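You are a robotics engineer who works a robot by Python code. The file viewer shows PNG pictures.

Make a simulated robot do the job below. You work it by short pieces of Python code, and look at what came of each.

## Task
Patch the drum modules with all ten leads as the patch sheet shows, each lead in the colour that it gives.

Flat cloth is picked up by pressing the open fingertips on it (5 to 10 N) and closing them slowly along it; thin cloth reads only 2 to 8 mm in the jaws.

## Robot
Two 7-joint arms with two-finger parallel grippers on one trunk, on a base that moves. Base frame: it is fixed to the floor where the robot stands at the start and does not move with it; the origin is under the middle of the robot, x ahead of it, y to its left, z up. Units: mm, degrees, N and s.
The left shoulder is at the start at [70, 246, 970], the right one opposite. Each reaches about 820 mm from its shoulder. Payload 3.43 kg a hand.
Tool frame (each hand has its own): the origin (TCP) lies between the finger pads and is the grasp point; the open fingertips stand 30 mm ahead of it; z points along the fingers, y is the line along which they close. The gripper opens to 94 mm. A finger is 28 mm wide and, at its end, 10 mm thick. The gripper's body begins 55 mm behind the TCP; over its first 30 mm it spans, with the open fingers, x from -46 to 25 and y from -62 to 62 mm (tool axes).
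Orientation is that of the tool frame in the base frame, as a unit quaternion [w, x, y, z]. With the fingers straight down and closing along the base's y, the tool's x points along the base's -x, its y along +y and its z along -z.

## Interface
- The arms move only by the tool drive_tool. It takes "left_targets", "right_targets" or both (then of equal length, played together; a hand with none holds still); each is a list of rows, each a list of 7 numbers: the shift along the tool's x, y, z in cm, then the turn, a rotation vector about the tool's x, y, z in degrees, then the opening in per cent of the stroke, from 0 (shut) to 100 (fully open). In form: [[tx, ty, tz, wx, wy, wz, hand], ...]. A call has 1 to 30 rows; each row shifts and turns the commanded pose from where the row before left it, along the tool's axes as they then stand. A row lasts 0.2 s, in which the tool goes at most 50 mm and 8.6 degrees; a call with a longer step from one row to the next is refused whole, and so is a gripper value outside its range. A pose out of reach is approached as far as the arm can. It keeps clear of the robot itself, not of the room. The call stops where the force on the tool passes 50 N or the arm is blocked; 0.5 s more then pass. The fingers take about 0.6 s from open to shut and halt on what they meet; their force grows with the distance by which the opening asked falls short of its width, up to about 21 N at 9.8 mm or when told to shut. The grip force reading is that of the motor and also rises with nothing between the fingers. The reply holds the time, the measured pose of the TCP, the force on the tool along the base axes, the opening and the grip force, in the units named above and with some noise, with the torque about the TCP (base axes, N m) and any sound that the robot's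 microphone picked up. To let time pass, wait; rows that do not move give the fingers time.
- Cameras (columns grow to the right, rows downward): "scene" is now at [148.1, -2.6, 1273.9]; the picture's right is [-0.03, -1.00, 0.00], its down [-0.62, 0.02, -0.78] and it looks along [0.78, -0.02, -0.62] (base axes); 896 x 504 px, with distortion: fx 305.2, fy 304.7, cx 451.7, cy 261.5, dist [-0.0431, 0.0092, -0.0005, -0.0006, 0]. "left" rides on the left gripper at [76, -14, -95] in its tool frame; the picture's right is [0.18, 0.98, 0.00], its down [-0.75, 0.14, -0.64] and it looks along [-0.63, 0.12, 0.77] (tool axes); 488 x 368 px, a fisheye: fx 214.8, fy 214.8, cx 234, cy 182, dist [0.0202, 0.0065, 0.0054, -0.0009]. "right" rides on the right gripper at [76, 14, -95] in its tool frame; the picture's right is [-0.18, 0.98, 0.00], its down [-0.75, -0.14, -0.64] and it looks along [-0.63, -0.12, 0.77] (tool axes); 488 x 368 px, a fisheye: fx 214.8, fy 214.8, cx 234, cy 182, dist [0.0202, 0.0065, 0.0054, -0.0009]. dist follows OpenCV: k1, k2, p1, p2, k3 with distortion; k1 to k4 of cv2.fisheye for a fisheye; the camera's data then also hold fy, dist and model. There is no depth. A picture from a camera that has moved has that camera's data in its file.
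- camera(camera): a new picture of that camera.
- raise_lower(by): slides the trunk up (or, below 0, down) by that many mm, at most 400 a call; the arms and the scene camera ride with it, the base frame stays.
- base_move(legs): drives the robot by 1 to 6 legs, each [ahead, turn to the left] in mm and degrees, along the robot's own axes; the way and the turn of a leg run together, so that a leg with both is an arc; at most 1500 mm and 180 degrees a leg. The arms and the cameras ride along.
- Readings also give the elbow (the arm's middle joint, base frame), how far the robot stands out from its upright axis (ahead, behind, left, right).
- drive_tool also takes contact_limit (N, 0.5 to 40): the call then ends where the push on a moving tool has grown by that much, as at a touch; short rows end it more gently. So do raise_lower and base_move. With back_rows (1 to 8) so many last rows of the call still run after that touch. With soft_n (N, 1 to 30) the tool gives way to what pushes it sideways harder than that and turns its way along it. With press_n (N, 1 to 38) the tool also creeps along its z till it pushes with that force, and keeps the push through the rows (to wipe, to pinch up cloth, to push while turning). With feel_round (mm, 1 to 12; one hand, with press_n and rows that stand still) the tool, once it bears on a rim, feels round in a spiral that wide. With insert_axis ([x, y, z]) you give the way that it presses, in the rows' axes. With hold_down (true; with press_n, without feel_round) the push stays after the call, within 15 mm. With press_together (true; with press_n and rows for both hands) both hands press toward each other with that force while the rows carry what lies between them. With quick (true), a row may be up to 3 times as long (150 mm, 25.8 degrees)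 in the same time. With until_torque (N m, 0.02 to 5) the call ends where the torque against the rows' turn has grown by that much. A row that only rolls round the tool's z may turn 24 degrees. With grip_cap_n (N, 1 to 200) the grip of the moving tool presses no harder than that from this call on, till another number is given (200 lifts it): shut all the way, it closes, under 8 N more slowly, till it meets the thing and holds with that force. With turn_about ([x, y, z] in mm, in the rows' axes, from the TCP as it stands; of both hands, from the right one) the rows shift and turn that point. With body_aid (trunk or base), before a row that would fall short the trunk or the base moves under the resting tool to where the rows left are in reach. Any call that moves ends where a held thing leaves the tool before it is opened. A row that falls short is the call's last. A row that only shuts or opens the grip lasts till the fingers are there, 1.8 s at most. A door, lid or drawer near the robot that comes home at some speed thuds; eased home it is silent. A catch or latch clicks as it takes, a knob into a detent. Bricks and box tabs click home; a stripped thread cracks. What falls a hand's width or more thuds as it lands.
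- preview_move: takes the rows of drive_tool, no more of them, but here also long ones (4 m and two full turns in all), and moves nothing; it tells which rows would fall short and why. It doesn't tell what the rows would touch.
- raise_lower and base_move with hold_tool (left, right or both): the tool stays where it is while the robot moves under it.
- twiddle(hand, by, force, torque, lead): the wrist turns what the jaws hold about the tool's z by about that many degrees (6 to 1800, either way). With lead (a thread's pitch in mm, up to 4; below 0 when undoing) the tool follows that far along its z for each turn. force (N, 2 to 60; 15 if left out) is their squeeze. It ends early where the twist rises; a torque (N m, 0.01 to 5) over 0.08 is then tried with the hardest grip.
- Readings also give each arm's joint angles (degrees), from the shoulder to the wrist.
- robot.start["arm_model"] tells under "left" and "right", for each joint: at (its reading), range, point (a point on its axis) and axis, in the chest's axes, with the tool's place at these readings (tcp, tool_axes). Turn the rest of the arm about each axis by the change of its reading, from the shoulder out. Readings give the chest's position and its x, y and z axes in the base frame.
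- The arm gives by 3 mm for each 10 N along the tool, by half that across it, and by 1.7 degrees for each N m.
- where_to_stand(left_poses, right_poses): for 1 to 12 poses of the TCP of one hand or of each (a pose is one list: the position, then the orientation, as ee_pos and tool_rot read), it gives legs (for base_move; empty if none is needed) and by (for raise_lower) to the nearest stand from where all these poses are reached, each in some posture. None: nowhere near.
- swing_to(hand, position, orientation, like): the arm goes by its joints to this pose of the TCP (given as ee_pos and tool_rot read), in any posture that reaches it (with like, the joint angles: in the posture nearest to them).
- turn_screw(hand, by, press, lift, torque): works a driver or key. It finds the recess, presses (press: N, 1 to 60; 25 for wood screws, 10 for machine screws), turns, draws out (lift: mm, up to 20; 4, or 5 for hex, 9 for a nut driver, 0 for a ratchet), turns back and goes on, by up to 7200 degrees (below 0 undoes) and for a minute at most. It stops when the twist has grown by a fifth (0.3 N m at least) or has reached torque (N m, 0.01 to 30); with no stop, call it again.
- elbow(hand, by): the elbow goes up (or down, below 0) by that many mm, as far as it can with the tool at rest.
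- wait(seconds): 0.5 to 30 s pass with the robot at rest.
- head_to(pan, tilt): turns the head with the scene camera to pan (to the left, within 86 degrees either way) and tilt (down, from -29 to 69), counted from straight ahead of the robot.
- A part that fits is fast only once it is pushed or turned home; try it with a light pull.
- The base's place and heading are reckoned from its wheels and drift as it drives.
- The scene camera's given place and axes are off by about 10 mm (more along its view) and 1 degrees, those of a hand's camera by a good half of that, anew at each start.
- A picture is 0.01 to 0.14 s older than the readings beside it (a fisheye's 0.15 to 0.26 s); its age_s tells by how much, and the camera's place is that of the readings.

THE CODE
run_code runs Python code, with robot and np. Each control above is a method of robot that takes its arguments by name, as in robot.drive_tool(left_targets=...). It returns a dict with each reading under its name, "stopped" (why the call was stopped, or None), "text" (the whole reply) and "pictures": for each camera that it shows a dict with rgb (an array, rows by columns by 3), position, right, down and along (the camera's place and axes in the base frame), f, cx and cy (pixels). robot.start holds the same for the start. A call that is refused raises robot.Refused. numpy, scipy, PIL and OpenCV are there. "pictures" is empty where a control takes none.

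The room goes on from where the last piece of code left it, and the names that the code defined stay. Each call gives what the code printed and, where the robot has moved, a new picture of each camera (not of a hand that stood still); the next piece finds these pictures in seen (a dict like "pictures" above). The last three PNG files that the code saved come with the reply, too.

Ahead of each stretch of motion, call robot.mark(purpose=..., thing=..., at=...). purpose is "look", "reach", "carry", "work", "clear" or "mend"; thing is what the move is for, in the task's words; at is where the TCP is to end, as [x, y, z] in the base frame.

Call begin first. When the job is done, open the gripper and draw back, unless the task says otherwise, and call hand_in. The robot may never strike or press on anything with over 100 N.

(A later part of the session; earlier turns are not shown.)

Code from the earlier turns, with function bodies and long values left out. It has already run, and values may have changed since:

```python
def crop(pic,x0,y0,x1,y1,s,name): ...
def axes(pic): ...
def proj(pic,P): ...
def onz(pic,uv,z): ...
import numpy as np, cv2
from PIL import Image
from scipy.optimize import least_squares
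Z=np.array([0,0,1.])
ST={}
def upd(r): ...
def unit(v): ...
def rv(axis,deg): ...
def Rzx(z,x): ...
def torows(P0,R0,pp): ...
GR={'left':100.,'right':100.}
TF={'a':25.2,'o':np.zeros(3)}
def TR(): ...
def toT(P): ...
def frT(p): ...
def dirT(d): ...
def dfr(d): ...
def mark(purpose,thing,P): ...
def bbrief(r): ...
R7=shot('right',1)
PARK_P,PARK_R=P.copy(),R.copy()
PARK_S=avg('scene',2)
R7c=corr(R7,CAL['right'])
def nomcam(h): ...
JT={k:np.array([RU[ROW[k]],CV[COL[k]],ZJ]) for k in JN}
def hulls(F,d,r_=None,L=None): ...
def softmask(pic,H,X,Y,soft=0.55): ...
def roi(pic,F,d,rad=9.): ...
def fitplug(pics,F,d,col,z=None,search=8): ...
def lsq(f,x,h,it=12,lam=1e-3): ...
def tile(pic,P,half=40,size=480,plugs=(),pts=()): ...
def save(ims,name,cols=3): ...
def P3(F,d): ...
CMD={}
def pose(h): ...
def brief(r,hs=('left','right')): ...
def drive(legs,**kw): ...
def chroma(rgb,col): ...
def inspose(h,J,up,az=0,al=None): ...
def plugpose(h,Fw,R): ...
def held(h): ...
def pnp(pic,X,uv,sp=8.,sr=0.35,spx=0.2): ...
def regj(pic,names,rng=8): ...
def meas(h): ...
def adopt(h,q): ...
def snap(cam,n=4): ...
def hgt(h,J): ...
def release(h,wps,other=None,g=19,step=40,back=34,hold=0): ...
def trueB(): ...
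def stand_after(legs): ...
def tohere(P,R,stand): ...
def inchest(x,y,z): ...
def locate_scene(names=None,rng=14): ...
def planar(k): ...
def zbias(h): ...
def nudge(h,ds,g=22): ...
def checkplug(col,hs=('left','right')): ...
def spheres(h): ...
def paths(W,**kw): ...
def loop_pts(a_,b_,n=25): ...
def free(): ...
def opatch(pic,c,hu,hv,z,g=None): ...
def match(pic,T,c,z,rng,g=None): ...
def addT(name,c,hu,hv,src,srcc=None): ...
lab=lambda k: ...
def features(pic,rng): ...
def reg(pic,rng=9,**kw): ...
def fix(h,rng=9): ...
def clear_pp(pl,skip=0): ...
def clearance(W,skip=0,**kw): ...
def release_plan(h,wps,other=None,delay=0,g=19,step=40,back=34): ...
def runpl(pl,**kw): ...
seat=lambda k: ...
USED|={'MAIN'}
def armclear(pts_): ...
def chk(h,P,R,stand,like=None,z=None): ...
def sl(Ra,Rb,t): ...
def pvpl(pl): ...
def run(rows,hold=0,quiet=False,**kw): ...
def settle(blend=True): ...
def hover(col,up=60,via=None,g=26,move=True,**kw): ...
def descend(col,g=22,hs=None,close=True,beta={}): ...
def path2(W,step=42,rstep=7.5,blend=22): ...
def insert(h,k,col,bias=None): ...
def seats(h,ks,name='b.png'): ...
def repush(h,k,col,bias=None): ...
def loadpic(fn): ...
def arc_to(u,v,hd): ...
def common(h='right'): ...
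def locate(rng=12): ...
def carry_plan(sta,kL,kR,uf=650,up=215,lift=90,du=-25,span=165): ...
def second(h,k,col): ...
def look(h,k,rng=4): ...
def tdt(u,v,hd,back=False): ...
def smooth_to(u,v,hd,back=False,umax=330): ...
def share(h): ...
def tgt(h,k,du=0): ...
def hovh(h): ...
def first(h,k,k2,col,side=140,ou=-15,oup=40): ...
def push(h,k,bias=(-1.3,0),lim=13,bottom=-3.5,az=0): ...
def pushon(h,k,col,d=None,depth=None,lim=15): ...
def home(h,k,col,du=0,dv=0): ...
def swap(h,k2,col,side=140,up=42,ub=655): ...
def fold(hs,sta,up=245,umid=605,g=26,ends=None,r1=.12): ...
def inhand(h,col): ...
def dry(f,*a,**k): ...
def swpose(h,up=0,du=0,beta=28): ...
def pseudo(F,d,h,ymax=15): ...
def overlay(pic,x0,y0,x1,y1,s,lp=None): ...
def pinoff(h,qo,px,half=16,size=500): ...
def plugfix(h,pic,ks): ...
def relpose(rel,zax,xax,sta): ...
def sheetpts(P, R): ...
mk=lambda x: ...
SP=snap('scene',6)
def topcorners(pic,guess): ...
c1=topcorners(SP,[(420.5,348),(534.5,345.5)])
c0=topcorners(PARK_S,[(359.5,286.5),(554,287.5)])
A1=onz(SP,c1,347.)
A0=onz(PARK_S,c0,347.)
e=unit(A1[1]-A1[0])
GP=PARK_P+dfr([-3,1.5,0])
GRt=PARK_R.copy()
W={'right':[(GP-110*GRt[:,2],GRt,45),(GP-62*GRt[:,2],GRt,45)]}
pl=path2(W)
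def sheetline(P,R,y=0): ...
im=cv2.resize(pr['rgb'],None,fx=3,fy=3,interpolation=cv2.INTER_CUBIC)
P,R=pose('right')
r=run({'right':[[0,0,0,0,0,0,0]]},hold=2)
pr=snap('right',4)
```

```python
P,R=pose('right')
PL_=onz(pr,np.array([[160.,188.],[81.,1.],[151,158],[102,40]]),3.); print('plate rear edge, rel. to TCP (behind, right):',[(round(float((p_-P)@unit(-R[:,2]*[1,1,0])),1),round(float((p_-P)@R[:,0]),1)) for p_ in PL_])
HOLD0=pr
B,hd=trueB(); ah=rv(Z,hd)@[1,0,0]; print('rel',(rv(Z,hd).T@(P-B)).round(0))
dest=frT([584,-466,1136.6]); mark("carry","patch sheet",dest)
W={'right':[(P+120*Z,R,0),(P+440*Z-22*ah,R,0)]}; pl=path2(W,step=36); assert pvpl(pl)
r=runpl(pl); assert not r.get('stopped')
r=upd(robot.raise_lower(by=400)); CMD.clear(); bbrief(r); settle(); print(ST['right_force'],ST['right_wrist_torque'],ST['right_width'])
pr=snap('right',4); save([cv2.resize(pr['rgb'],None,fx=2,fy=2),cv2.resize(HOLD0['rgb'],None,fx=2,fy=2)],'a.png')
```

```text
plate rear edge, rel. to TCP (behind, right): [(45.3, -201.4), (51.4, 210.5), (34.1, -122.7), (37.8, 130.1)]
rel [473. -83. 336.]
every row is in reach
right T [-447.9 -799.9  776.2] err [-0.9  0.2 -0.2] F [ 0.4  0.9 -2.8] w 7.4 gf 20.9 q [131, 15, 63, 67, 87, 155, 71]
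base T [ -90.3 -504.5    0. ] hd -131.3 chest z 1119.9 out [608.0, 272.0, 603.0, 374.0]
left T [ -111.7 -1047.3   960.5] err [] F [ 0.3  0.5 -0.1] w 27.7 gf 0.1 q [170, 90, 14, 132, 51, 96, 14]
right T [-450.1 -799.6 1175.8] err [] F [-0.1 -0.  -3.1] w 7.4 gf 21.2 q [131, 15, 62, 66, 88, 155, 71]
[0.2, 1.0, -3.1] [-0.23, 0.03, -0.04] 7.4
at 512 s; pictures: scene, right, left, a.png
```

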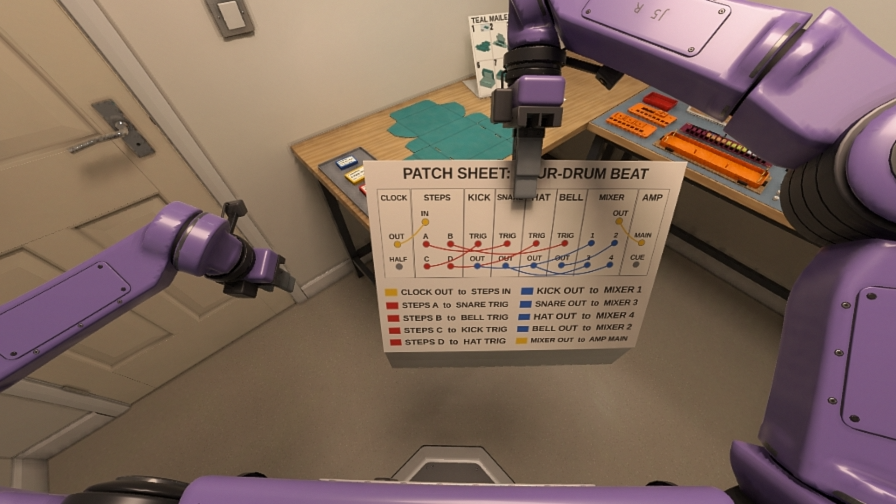

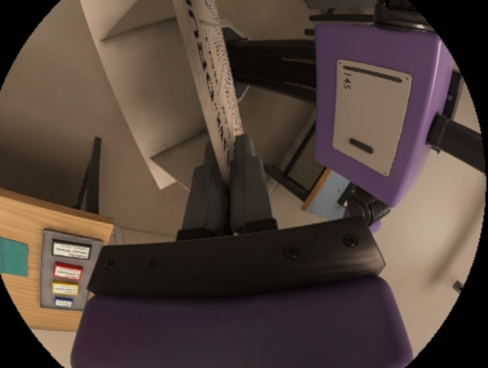

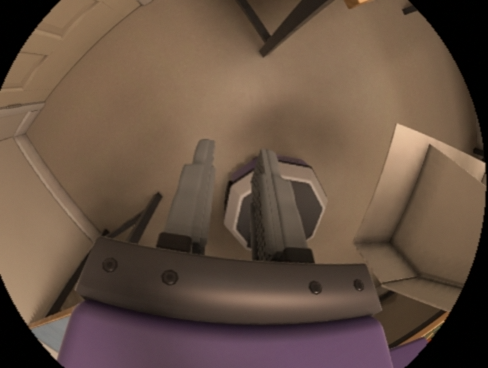

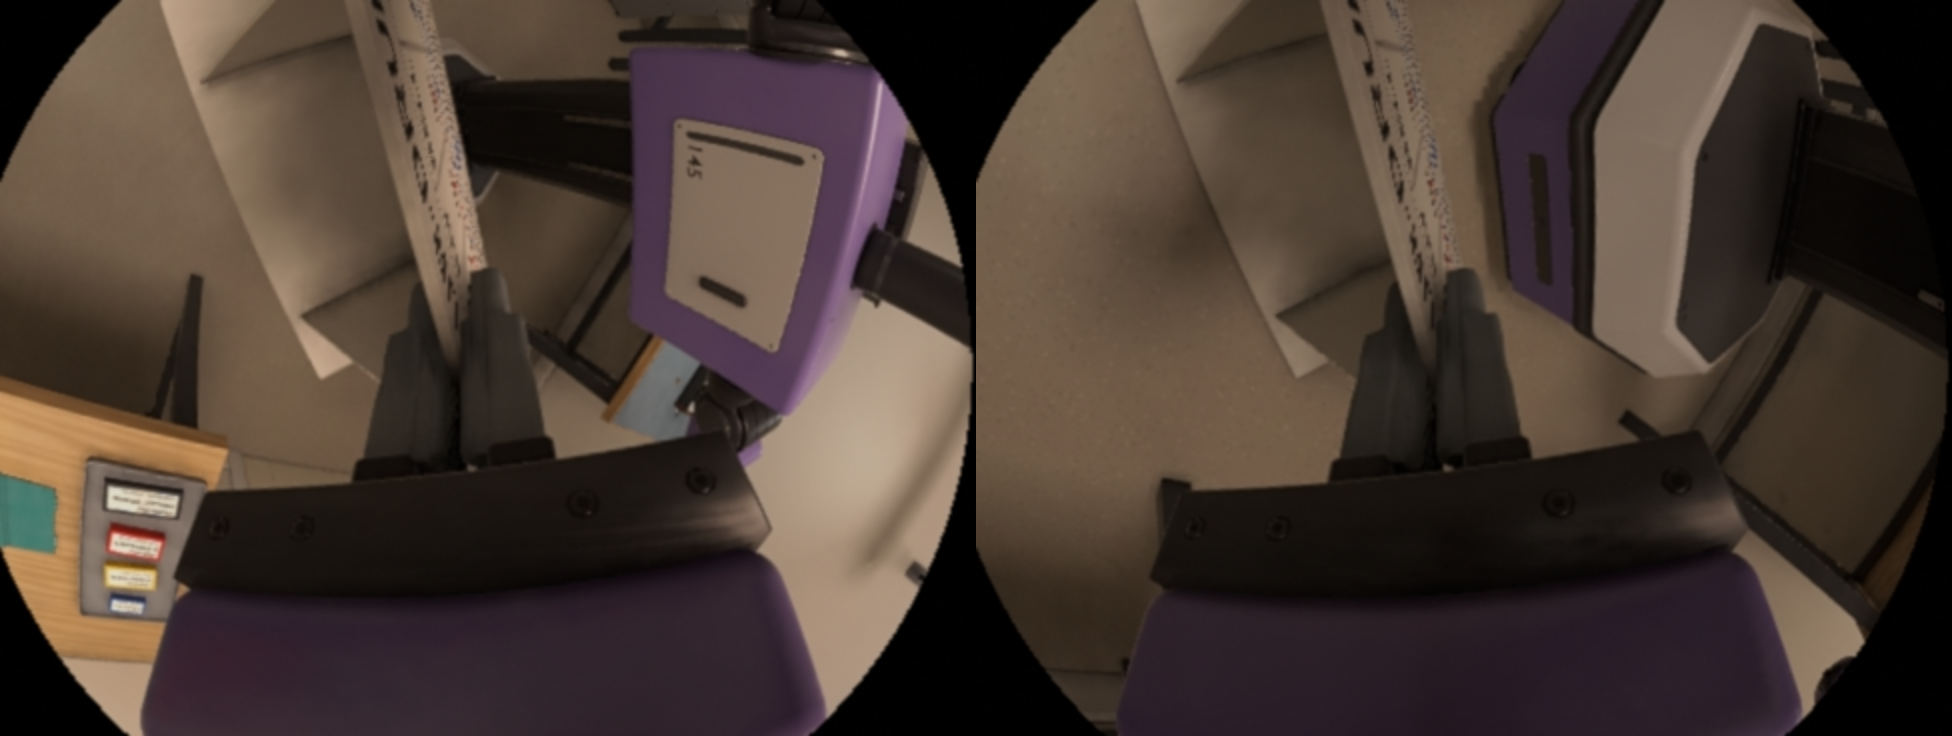

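```python
B,hd=trueB(); turn=round(9-(hd-TF['a']),1); legs=[[0,turn],[175,0]]; sta=stand_after(legs)
P,R=pose('right'); M=rv(Z,sta[1]-hd); bk=unit(-R[:,2]*[1,1,0]); B[2]=0
C=np.array([P+bk*a_+R[:,0]*b_ for a_,b_ in((50,-205),(50,215),(-142,215),(-142,-205),(0,0))]); print(legs,toT((C-B)@M.T+sta[0]).round(0))
mark("carry","patch sheet",dest)
r=drive(legs); assert not r.get('stopped'); settle()
pr=snap('right',6); S=snap('scene',6); pl_=snap('left',4)
def mk_over(pic,s=3):
    im=cv2.resize(pic['rgb'],None,fx=s,fy=s,interpolation=cv2.INTER_CUBIC)
    pts=[JT[k] for k in('HALF','CUE')]+[JT[k]+[0,0,22] for k in('C','D','KO','SO','HO','BO','M3','M4','CO','MAIN')]+[[583,-712,805],[388,-892,800],[651,-356,800],[651,-782,800]]
    for p_ in proj(pic,frT(np.array(pts,float))): cv2.drawMarker(im,(int((p_[0]+.5)*s),int((p_[1]+.5)*s)),(0,255,0),0,9,1)
    return im
Image.fromarray(mk_over(pr)).save('a.png'); Image.fromarray(mk_over(pl_)).save('b.png')
```

```text
[[0, np.float64(139.4)], [175, 0]] [[ 552. -287. 1177.]
 [ 631. -700. 1174.]
 [ 442. -733. 1174.]
 [ 363. -320. 1177.]
 [ 541. -497. 1176.]]
base T [  83.  -482.4    0. ] hd 5.5 chest z 1119.6 out [611.0, 272.0, 603.0, 373.0]
left T [ 467.6 -112.   959.7] err [] F [ 0.7  0.8 -1. ] w 27.7 gf 0.0 q [170, 90, 14, 132, 51, 96, 14]
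right T [ 544.8 -522.2 1175.4] err [] F [ 0.2  0.1 -3.8] w 7.4 gf 21.0 q [131, 15, 62, 66, 88, 155, 71]
at 520 s; pictures: scene, right, left, a.png, b.png
```

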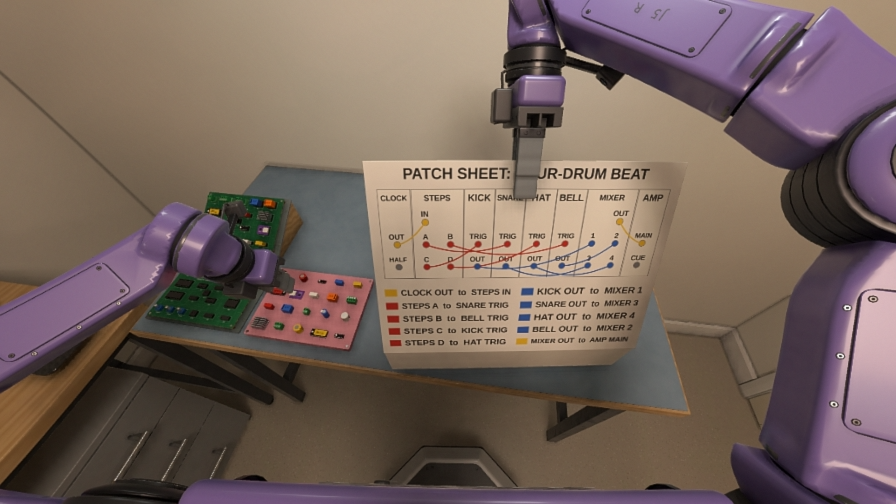

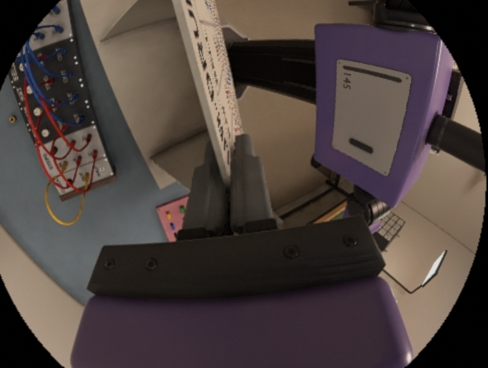

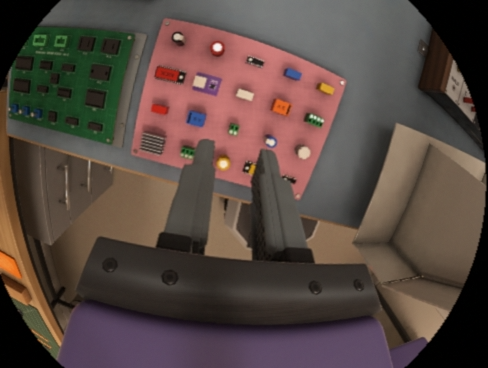

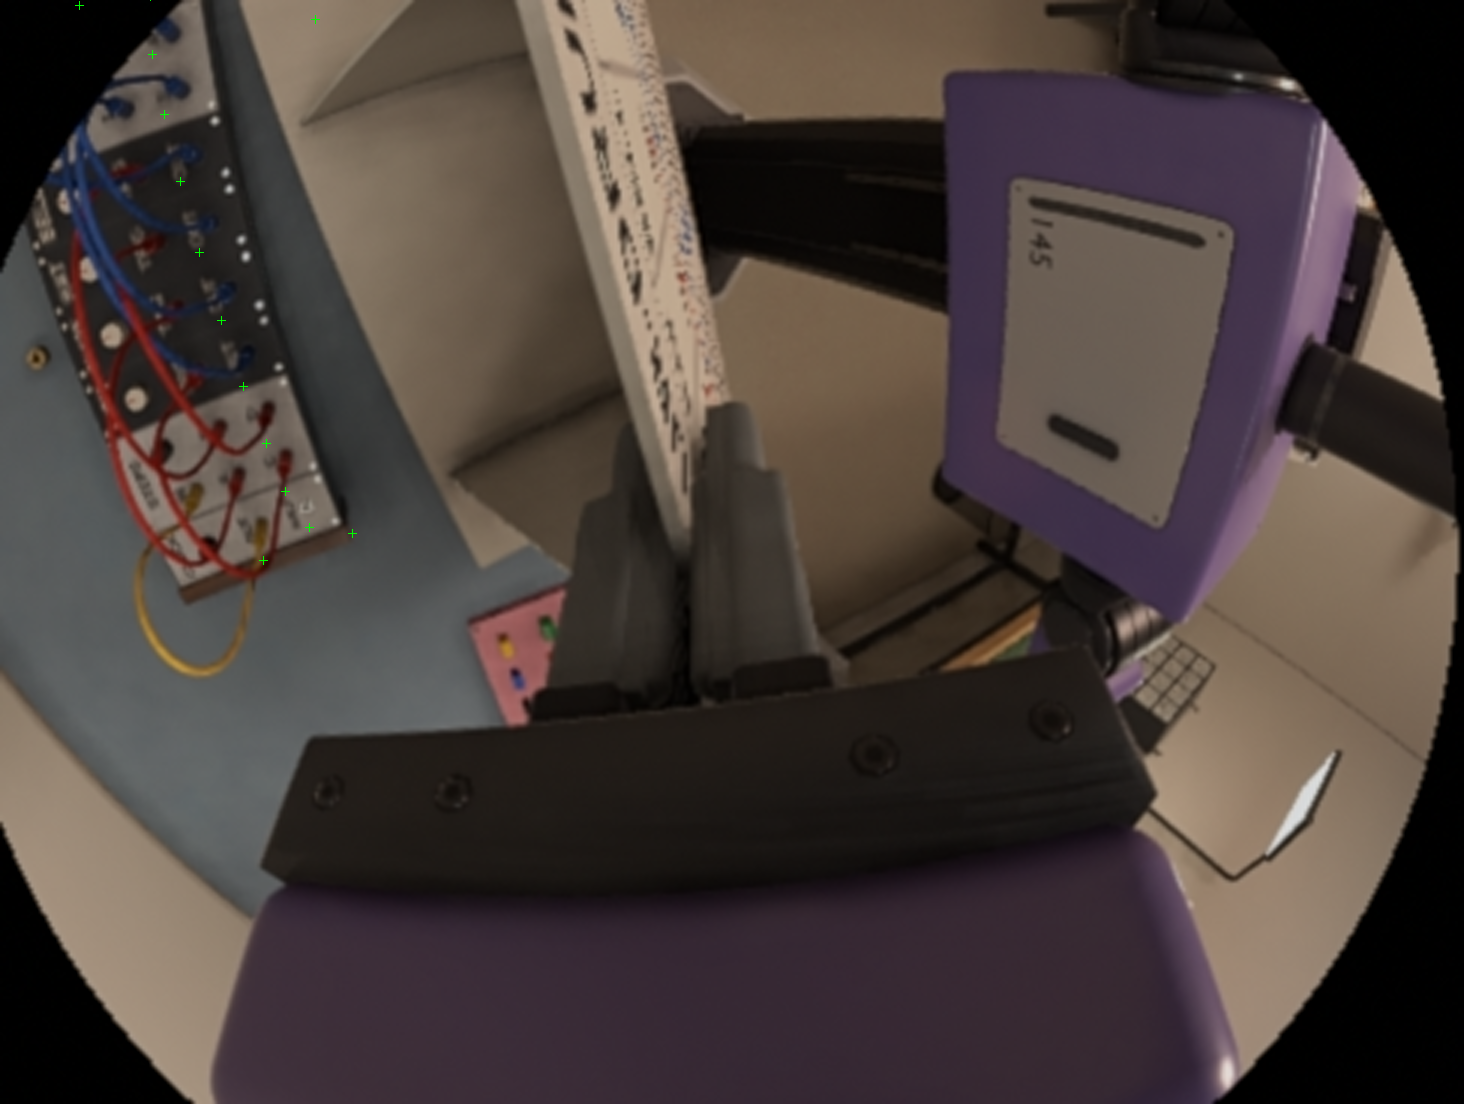

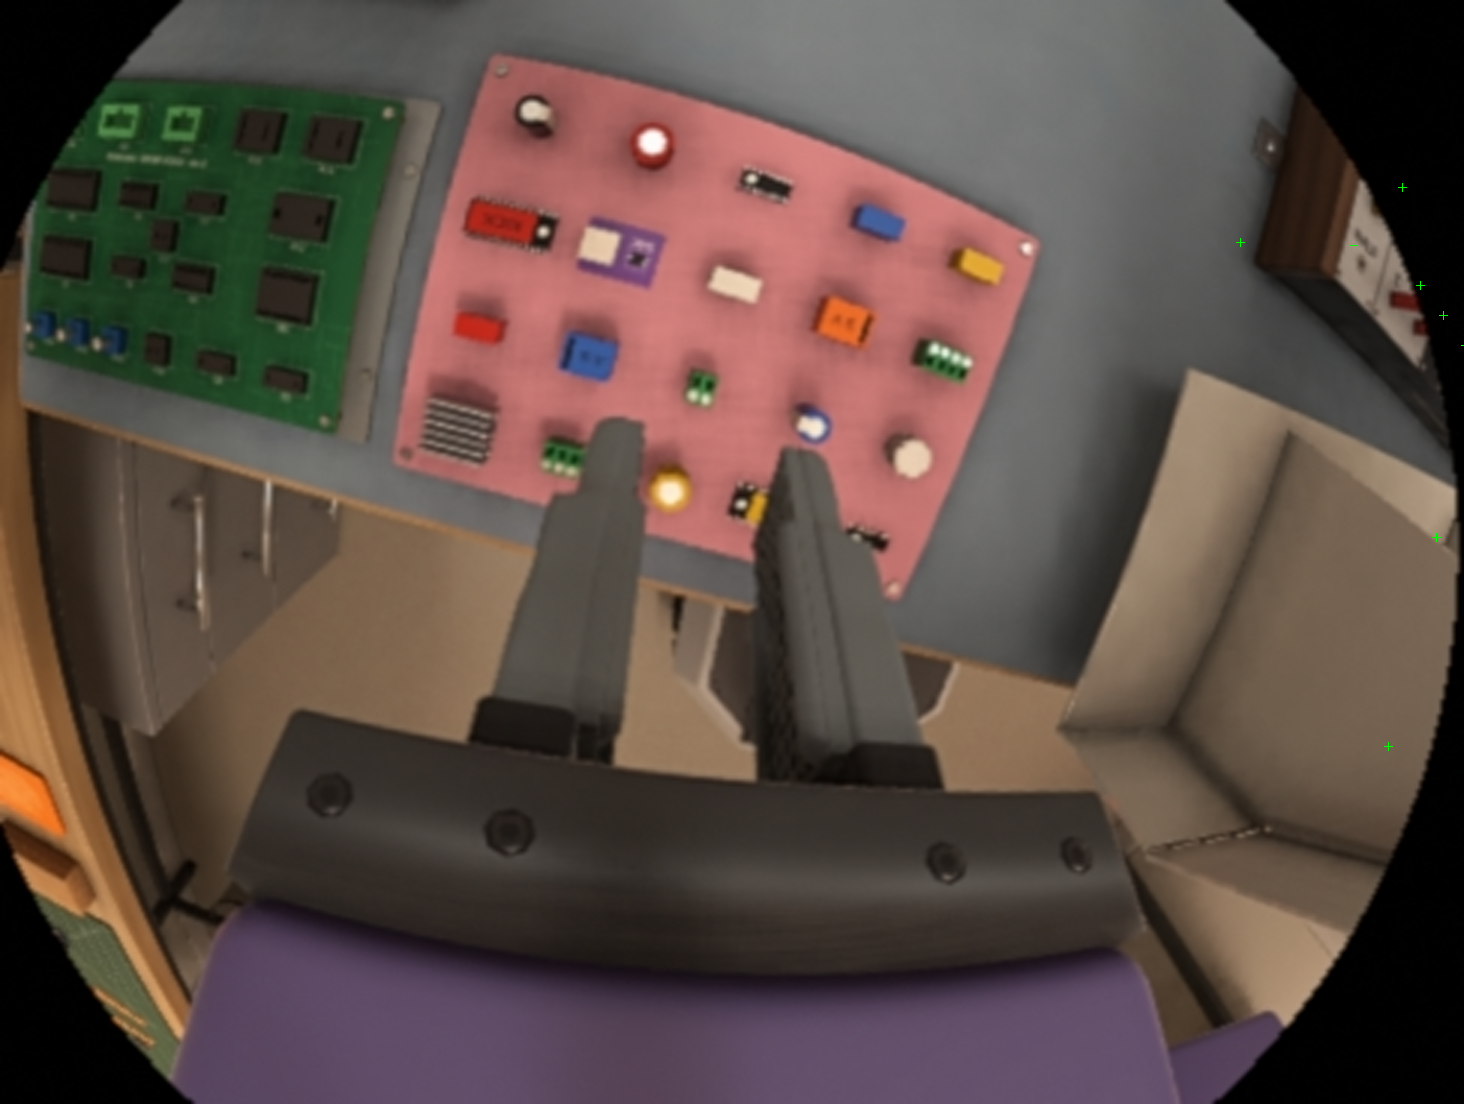

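```python
pts={'C':(285,463),'D':(267,414),'KO':(245,357),'SO':(226,293),'HO':(205,223),'BO':(186,153),'M3':(174,88),'CO':(260,535),'A':(236,482),'IN':(192,497)}
X=frT(np.array([JT[k]+[0,0,15] for k in pts])); uv=(np.array(list(pts.values()),float))/3-.5
P,R=pose('right')
def fx(x):
    Rz=rv(Z,x[2]+1e-9); return (proj(pr,P+(X-P-dfr([x[0],x[1],0]))@Rz)-uv).ravel()
o=least_squares(fx,[0,0,0]); print(o.x.round(1),np.sqrt((o.fun**2).mean()).round(2))
Rz=rv(Z,o.x[2]); adopt('right',{'P':P+dfr([o.x[0],o.x[1],0]),'R':Rz@R}); common('right'); CMD.pop('left',None)
P,R=pose('right'); print('TCP',toT(P).round(1),'x axis',dirT(R[:,0]).round(3),'z',dirT(R[:,2]).round(3))
pr=snap('right',6); Image.fromarray(mk_over(pr)[:750,:700]).save('a.png')
# first grasp, against the case
print([k for k in R7 if k!='rgb'],[k for k in R7c if k!='rgb'])
U0=set(USED); USED.clear()
try:
    q7=dict(R7c); q7.setdefault('cam','right'); t,A=nomcam('right'); q7.setdefault('R',axes(q7).T@A); q7.setdefault('P',q7['position']-q7['R']@t)
    q7=reg(q7,14); print('first grasp',toT(q7['P']).round(1),dirT(q7['R'][:,0]).round(3),dirT(q7['R'][:,2]).round(3))
except Exception as e: print('no',repr(e))
finally: USED.update(U0)
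```

```text
[ 5.3 13.9  0.5] 0.41
TCP [ 550.1 -508.7 1175.6] x axis [ 0.15 -0.99 -0.01] z [-0.5  -0.07 -0.86]
['position', 'right', 'down', 'along', 'f', 'cx', 'cy', 'fy', 'dist', 'model', 'age_s', 'spread', 'P', 'R'] ['position', 'right', 'down', 'along', 'f', 'cx', 'cy', 'fy', 'dist', 'model', 'age_s', 'spread', 'P', 'R']
  reg right [ 2.18  1.77 -3.42  0.13  0.13 -0.52] n 33 rms 0.11 lCO lHALF lIN lA lB lC lD lM3 lKT lST lHT lBT lKO lSO lHO lBO STEPS CLOCK CO IN A C B D KT KO ST HT HO BT BO M1 M3 | out []
first grasp [ 599.3 -474.8 1133.5] [-0.02 -1.   -0.01] [-0.5   0.02 -0.87]
at 520 s; pictures: a.png
```

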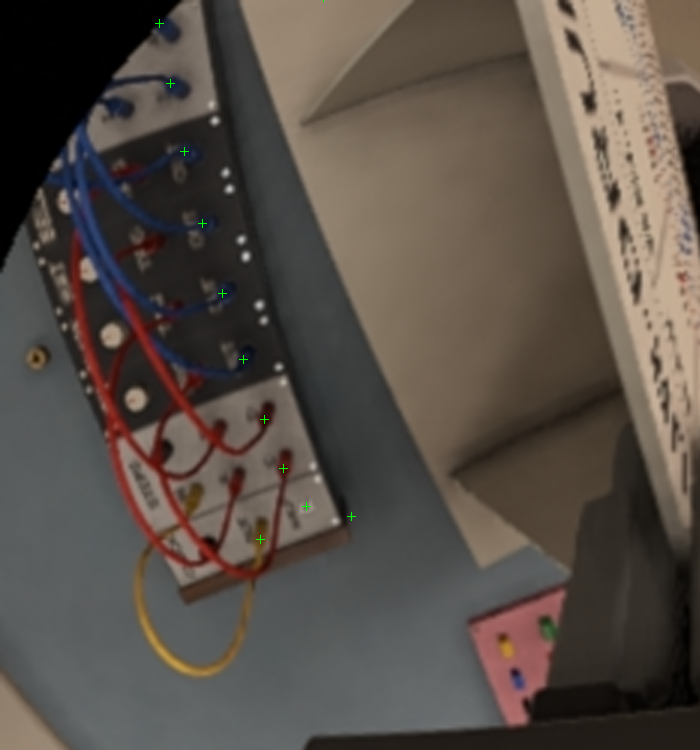

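```python
P,R=pose('right'); xa=dirT(R[:,0]); yaw=np.degrees(np.arctan2(xa[0],-xa[1])); Rd=rv(Z,-0.7-yaw)@R
dest=frT([589,-471,1136.2]); print(yaw,dirT(Rd[:,0]).round(3),dirT(Rd[:,2]).round(3))
W={'right':[(dest+dfr([-8,-4,30]),Rd,0),(dest+9*Z,Rd,0)]}; pl=path2(W,step=18,rstep=3,blend=8); assert pvpl(pl)
mark("carry","patch sheet",dest)
r=runpl(pl); assert not r.get('stopped'); F0=np.array(ST['right_force'])
P,R=pose('right')
r=run({'right':torows(P,R,[(dest+z*Z,Rd,0) for z in(7,5,3,1.5,0,-1,-2)])},contact_limit=3.0,hold=2)
print(ST['right_force'],ST.get('right_mean force'),ST['right_wrist_torque'],toT(meas('right')[0]).round(1))
pr=snap('right',6); save([mk_over(pr,2),cv2.resize(R7['rgb'],None,fx=2,fy=2,interpolation=cv2.INTER_CUBIC)],'a.png')
```

```text
8.532359317201607 [-0.01 -1.   -0.01] [-0.5   0.01 -0.86]
every row is in reach
right T [ 589.  -471.  1145.2] err [-0.3 -1.6  0.9] F [ 0.2 -0.3 -2.7] w 7.4 gf 20.6 q [123, 7, 63, 52, 89, 152, 78]
right T [ 589.  -471.  1134.2] err [-1.2  0.1  1. ] F [-0.2 -0.4 -2.1] w 7.4 gf 21.5 q [121, 8, 65, 54, 89, 149, 82]
[0.0, -0.4, -2.1] [0.29, 0.4, -1.85] [0.23, -0.12, -0.04] [ 587.8 -470.9 1135.2]
at 525 s; pictures: scene, right, a.png
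```

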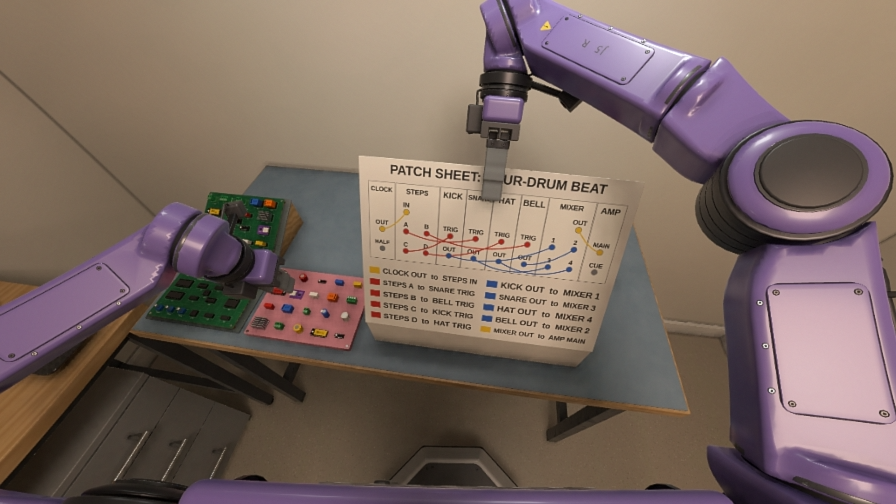

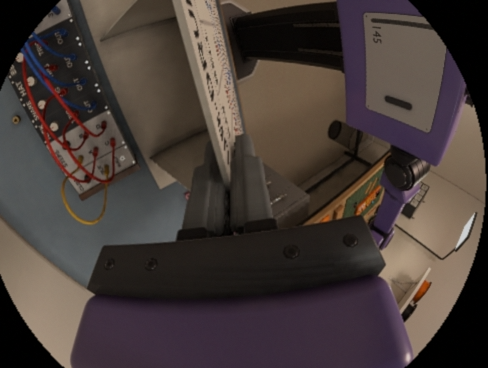

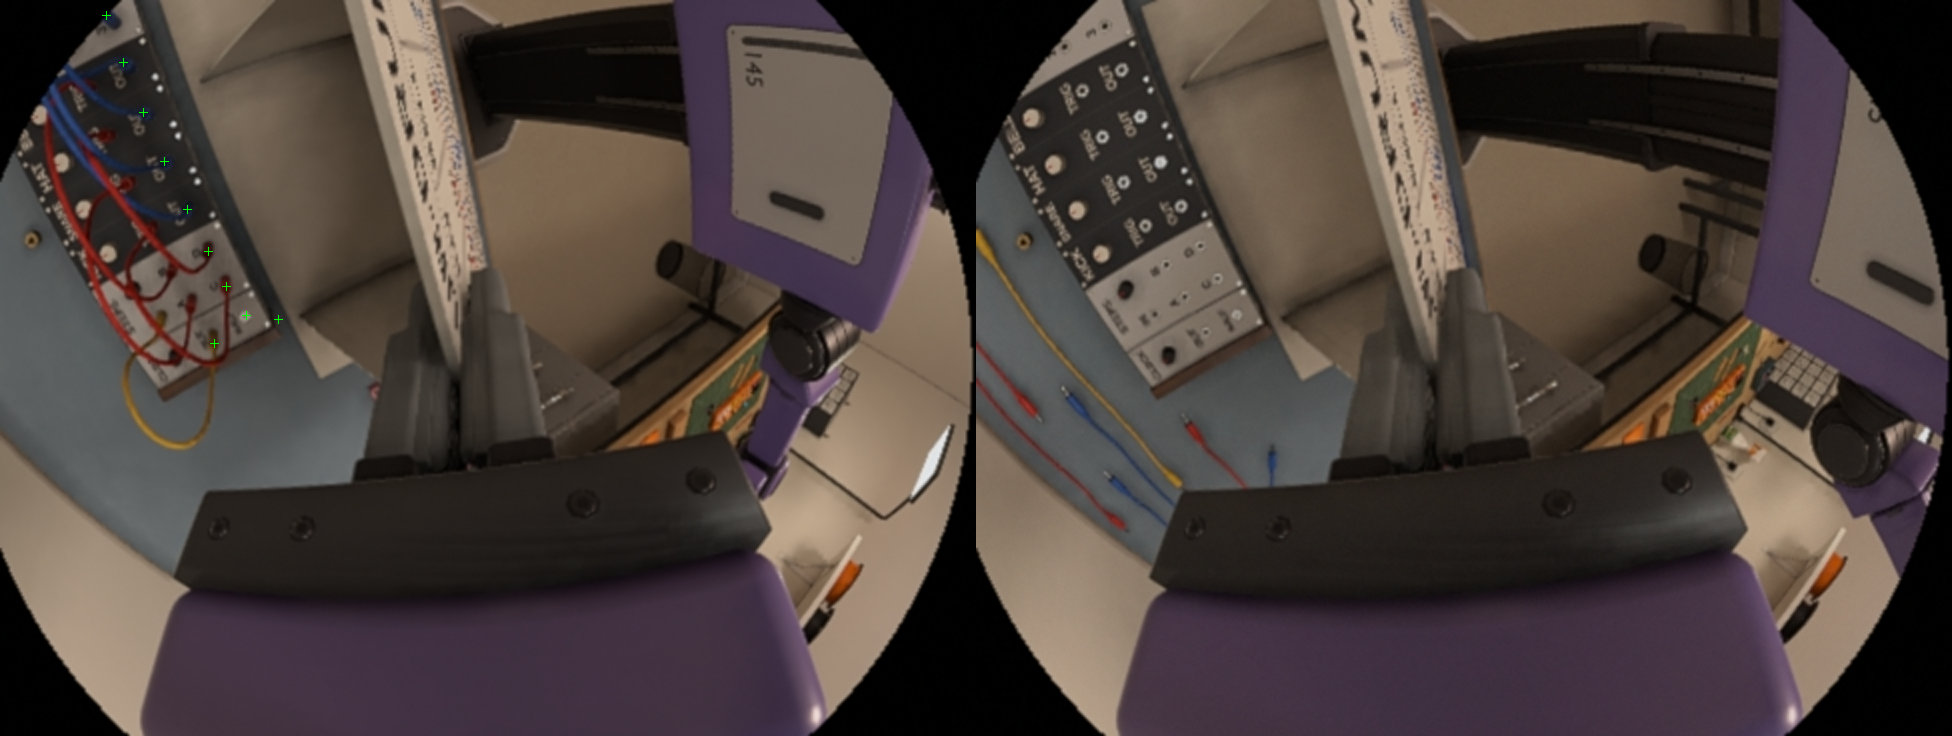

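```python
P,R=pose('right')
r=run({'right':torows(P,R,[(P-z*Z,R,0) for z in(1,2,3)])},contact_limit=3.5,hold=3)
print(ST['right_force'],ST.get('right_mean force'),ST['right_wrist_torque'],toT(meas('right')[0]).round(1))
```

```text
STOPPED: stopped in row 3 (right hand): the force on the tool changed by as much as was asked; the commanded pose now l
right T [ 588.5 -471.2 1135.1] err [-0.5 -0.2  3.9] F [-0.5  0.5 -1.9] w 7.4 gf 21.5 q [121, 8, 65, 54, 89, 149, 82]
[-0.7, 0.2, -1.9] [0.29, 0.4, -1.85] [0.06, -0.16, -0.08] [ 588.5 -471.2 1135.1]
at 526 s; pictures: scene
```

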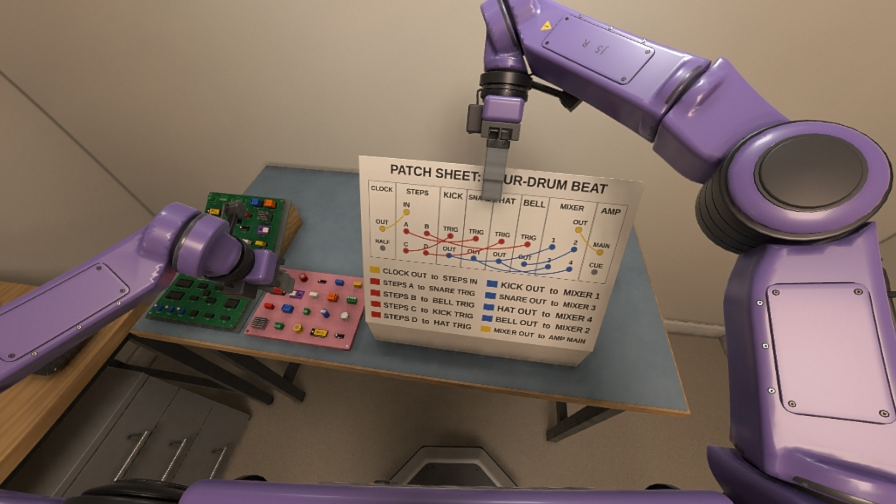

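```python
P,R=pose('right'); P1=P-0.8*Z; R2=rv(R[:,0],0.001)@R
Rv=sl(R,Rzx(-Z,R[:,0]),.5)
Pend=P-75*R[:,2]+45*Z
CMD['right']=(P1,R); g0=GR['right']; GR['right']=35
pl=path2({'right':[(P1-62*R[:,2],R,45),(Pend,Rv,60)]},step=30,blend=10); CMD['right']=(P,R); GR['right']=g0
pl={'right':[(P1,R,0),(P1,R,35)]+pl['right']}; assert pvpl(pl)
mark("clear","patch sheet",Pend)
r=runpl(pl); settle()
pr=snap('right',8); S=snap('scene',6); Image.fromarray(mk_over(pr,3)).save('a.png'); print(ST['right_width'],ST['left_width'],ST['right_force'])
```

```text
right hand would fall short: row 4, 5 (row 4: joint 6 at its end (1 is at the shoulder); short by 4.0 mm and 0.0 degrees; the last pose is in reach with the trunk moved by 50.0 mm; with body_aid the robot looks for a place from which the rows are in reach)
Traceback (most recent call last):
  File "code178", line 6, in <module>
    pl={'right':[(P1,R,0),(P1,R,35)]+pl['right']}; assert pvpl(pl)
                                                          ~~~~^^^^
AssertionError
at 526 s; pictures: scene
```

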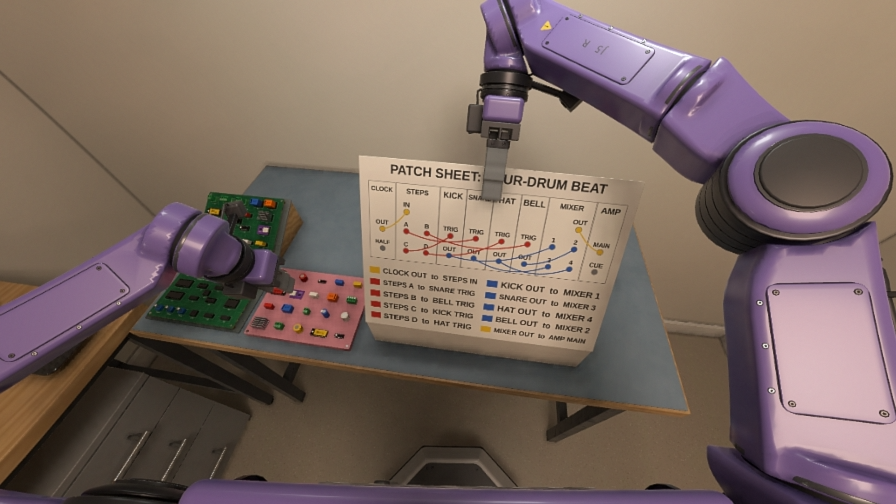

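```python
P,R=pose('right'); P1=P-0.8*Z; RV=Rzx(-Z,unit(R[:,0]*[1,1,0])); Pend=P-70*R[:,2]+55*Z
CMD['right']=(P1,R); g0=GR['right']; GR['right']=45
pl=path2({'right':[(P1-56*R[:,2],sl(R,RV,.33),55),(Pend,sl(R,RV,.9),65)]},step=30,blend=10); CMD['right']=(P,R); GR['right']=g0
for P_,R_,g in pl['right']: print([((P_+R_@np.array([0,s*g*.47,30])-P)@R).round(0)[1:] for s in(-1,1)])
pl={'right':[(P1,R,0),(P1,R,45)]+pl['right']}; assert pvpl(pl)
mark("clear","patch sheet",Pend)
r=runpl(pl); settle()
pr=snap('right',8); S=snap('scene',6); Image.fromarray(mk_over(pr,3)).save('a.png'); print(ST['right_width'],ST['left_width'],ST['right_force'])
```

```text
[array([-24.,  15.]), array([21., 17.])]
[array([-28., -13.]), array([20., -6.])]
[array([-29., -40.]), array([ 23., -29.])]
[array([-23., -67.]), array([ 31., -49.])]
[array([-16., -94.]), array([ 38., -69.])]
[array([ -13., -105.]), array([ 41., -77.])]
every row is in reach
right T [ 623.9 -472.  1250.5] err [-2.1  0.2 -0.9] F [-0.   0.2  0.2] w 61.6 gf 0.1 q [134, 3, 65, 44, 82, 143, 80]
61.6 27.7 [-0.4, 0.4, 0.2]
at 530 s; pictures: scene, right, a.png
```

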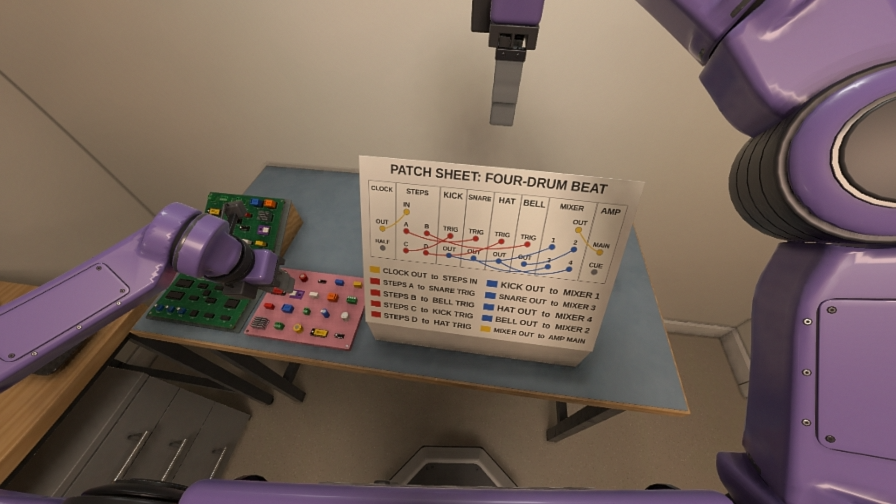

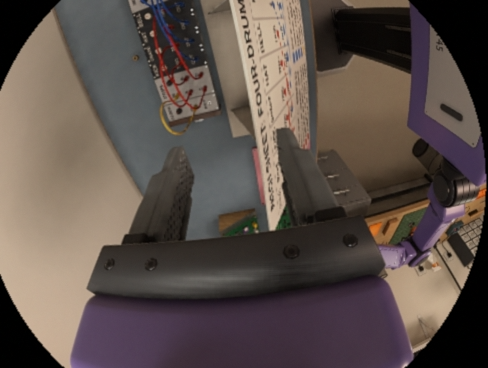

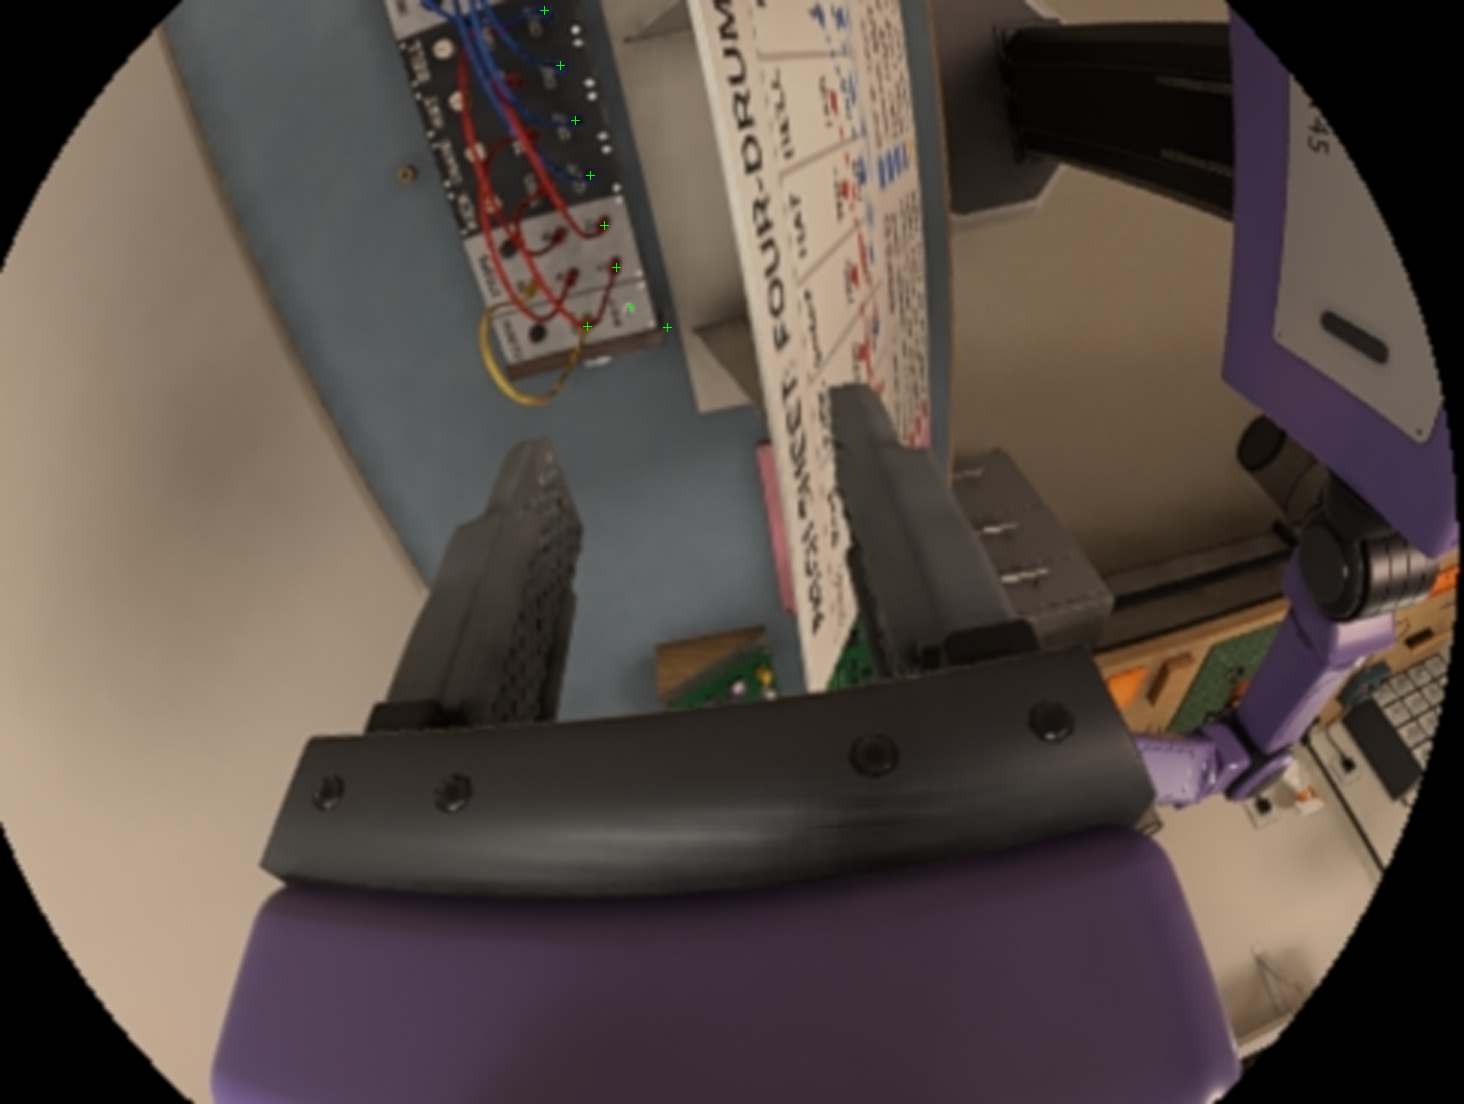

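```python
B,hd=trueB(); mark("clear","patch sheet",pose('right')[0]-200*(rv(Z,hd)@[1,0,0]))
r=drive([[-200,0]]); settle(); S=snap('scene',6); crop(S,200,100,720,380,3,'a.png')
c=topcorners(S,proj(S,frT(np.array([[595,-268,1147],[595,-686,1147.]])))); print(toT(onz(S,c,1147.)).round(0))
```

```text
base T [-118.3 -504.9    0. ] hd 5.2 chest z 1117.9 out [594.0, 272.0, 603.0, 313.0]
left T [ 272.2 -122.4  959.9] err [] F [0.3 0.4 0. ] w 27.7 gf 0.1 q [170, 90, 14, 132, 51, 96, 14]
right T [ 425.4 -495.4 1249.8] err [] F [-0.3 -0.8  0.7] w 61.6 gf 0.0 q [134, 3, 65, 44, 82, 143, 80]
[[ 602. -266. 1147.]
 [ 599. -685. 1147.]]
at 532 s; pictures: scene, right, left, a.png
```

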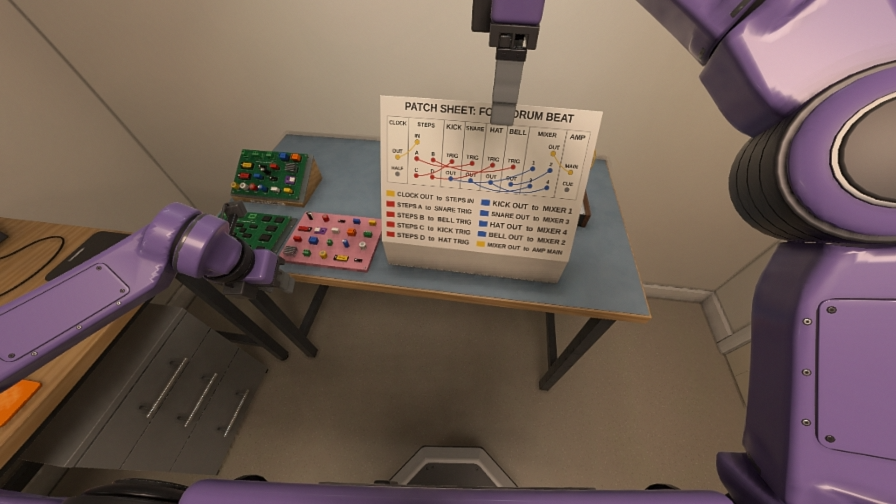

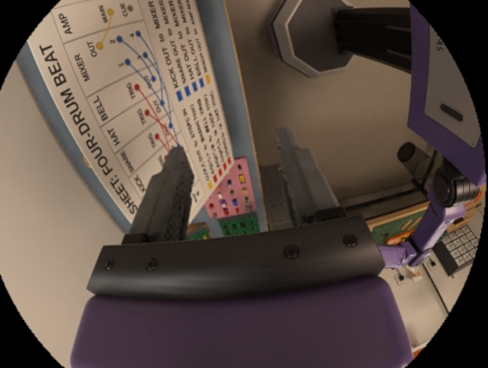

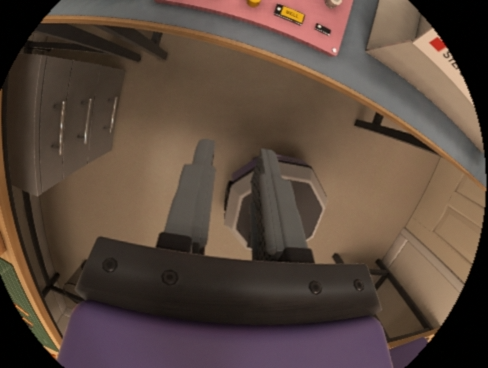

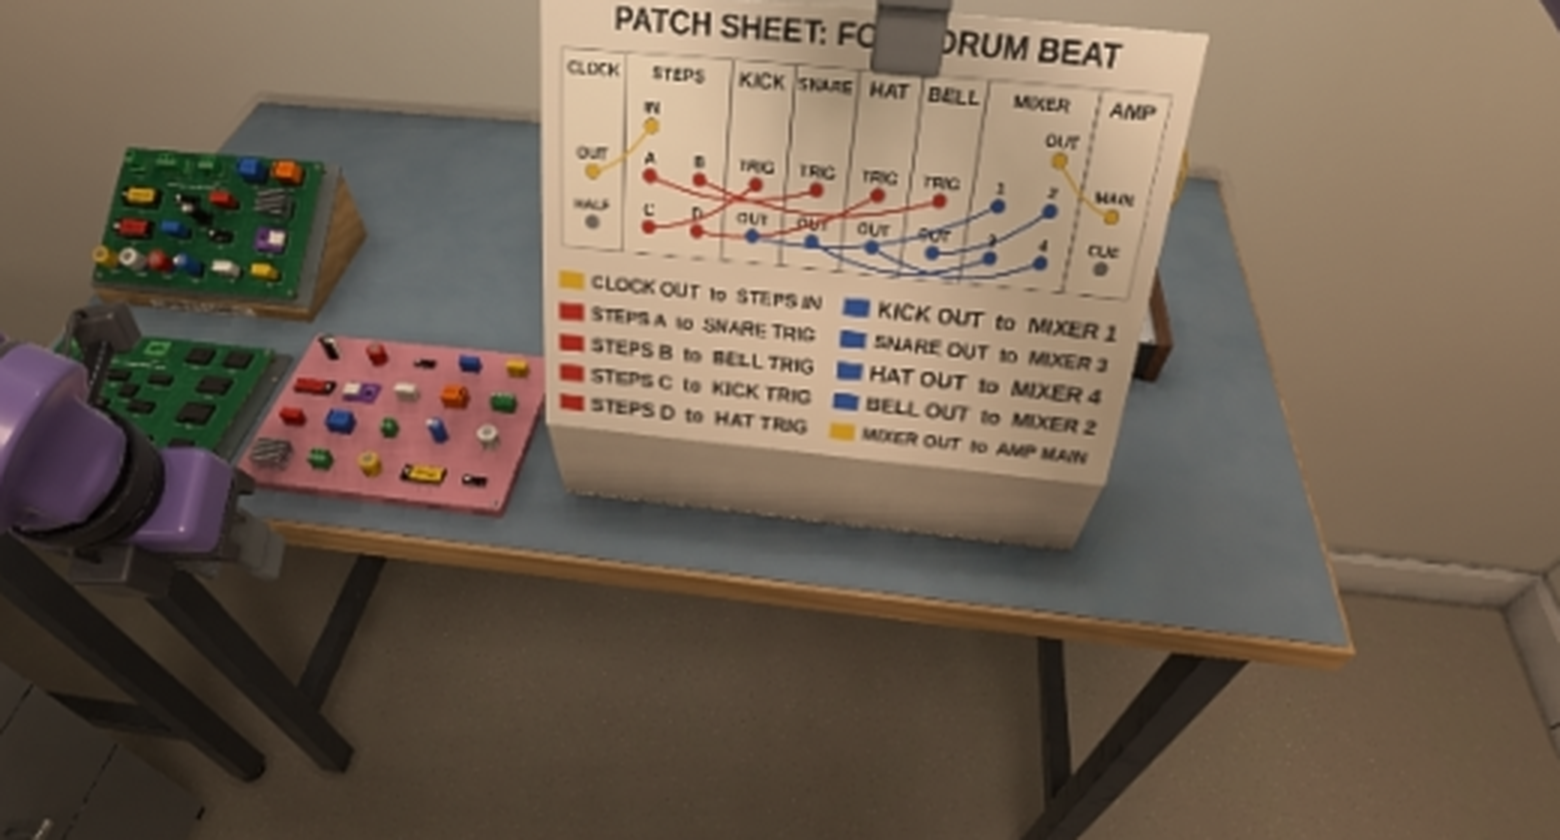

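Request:
hand_in()

```text
Handed in.
```

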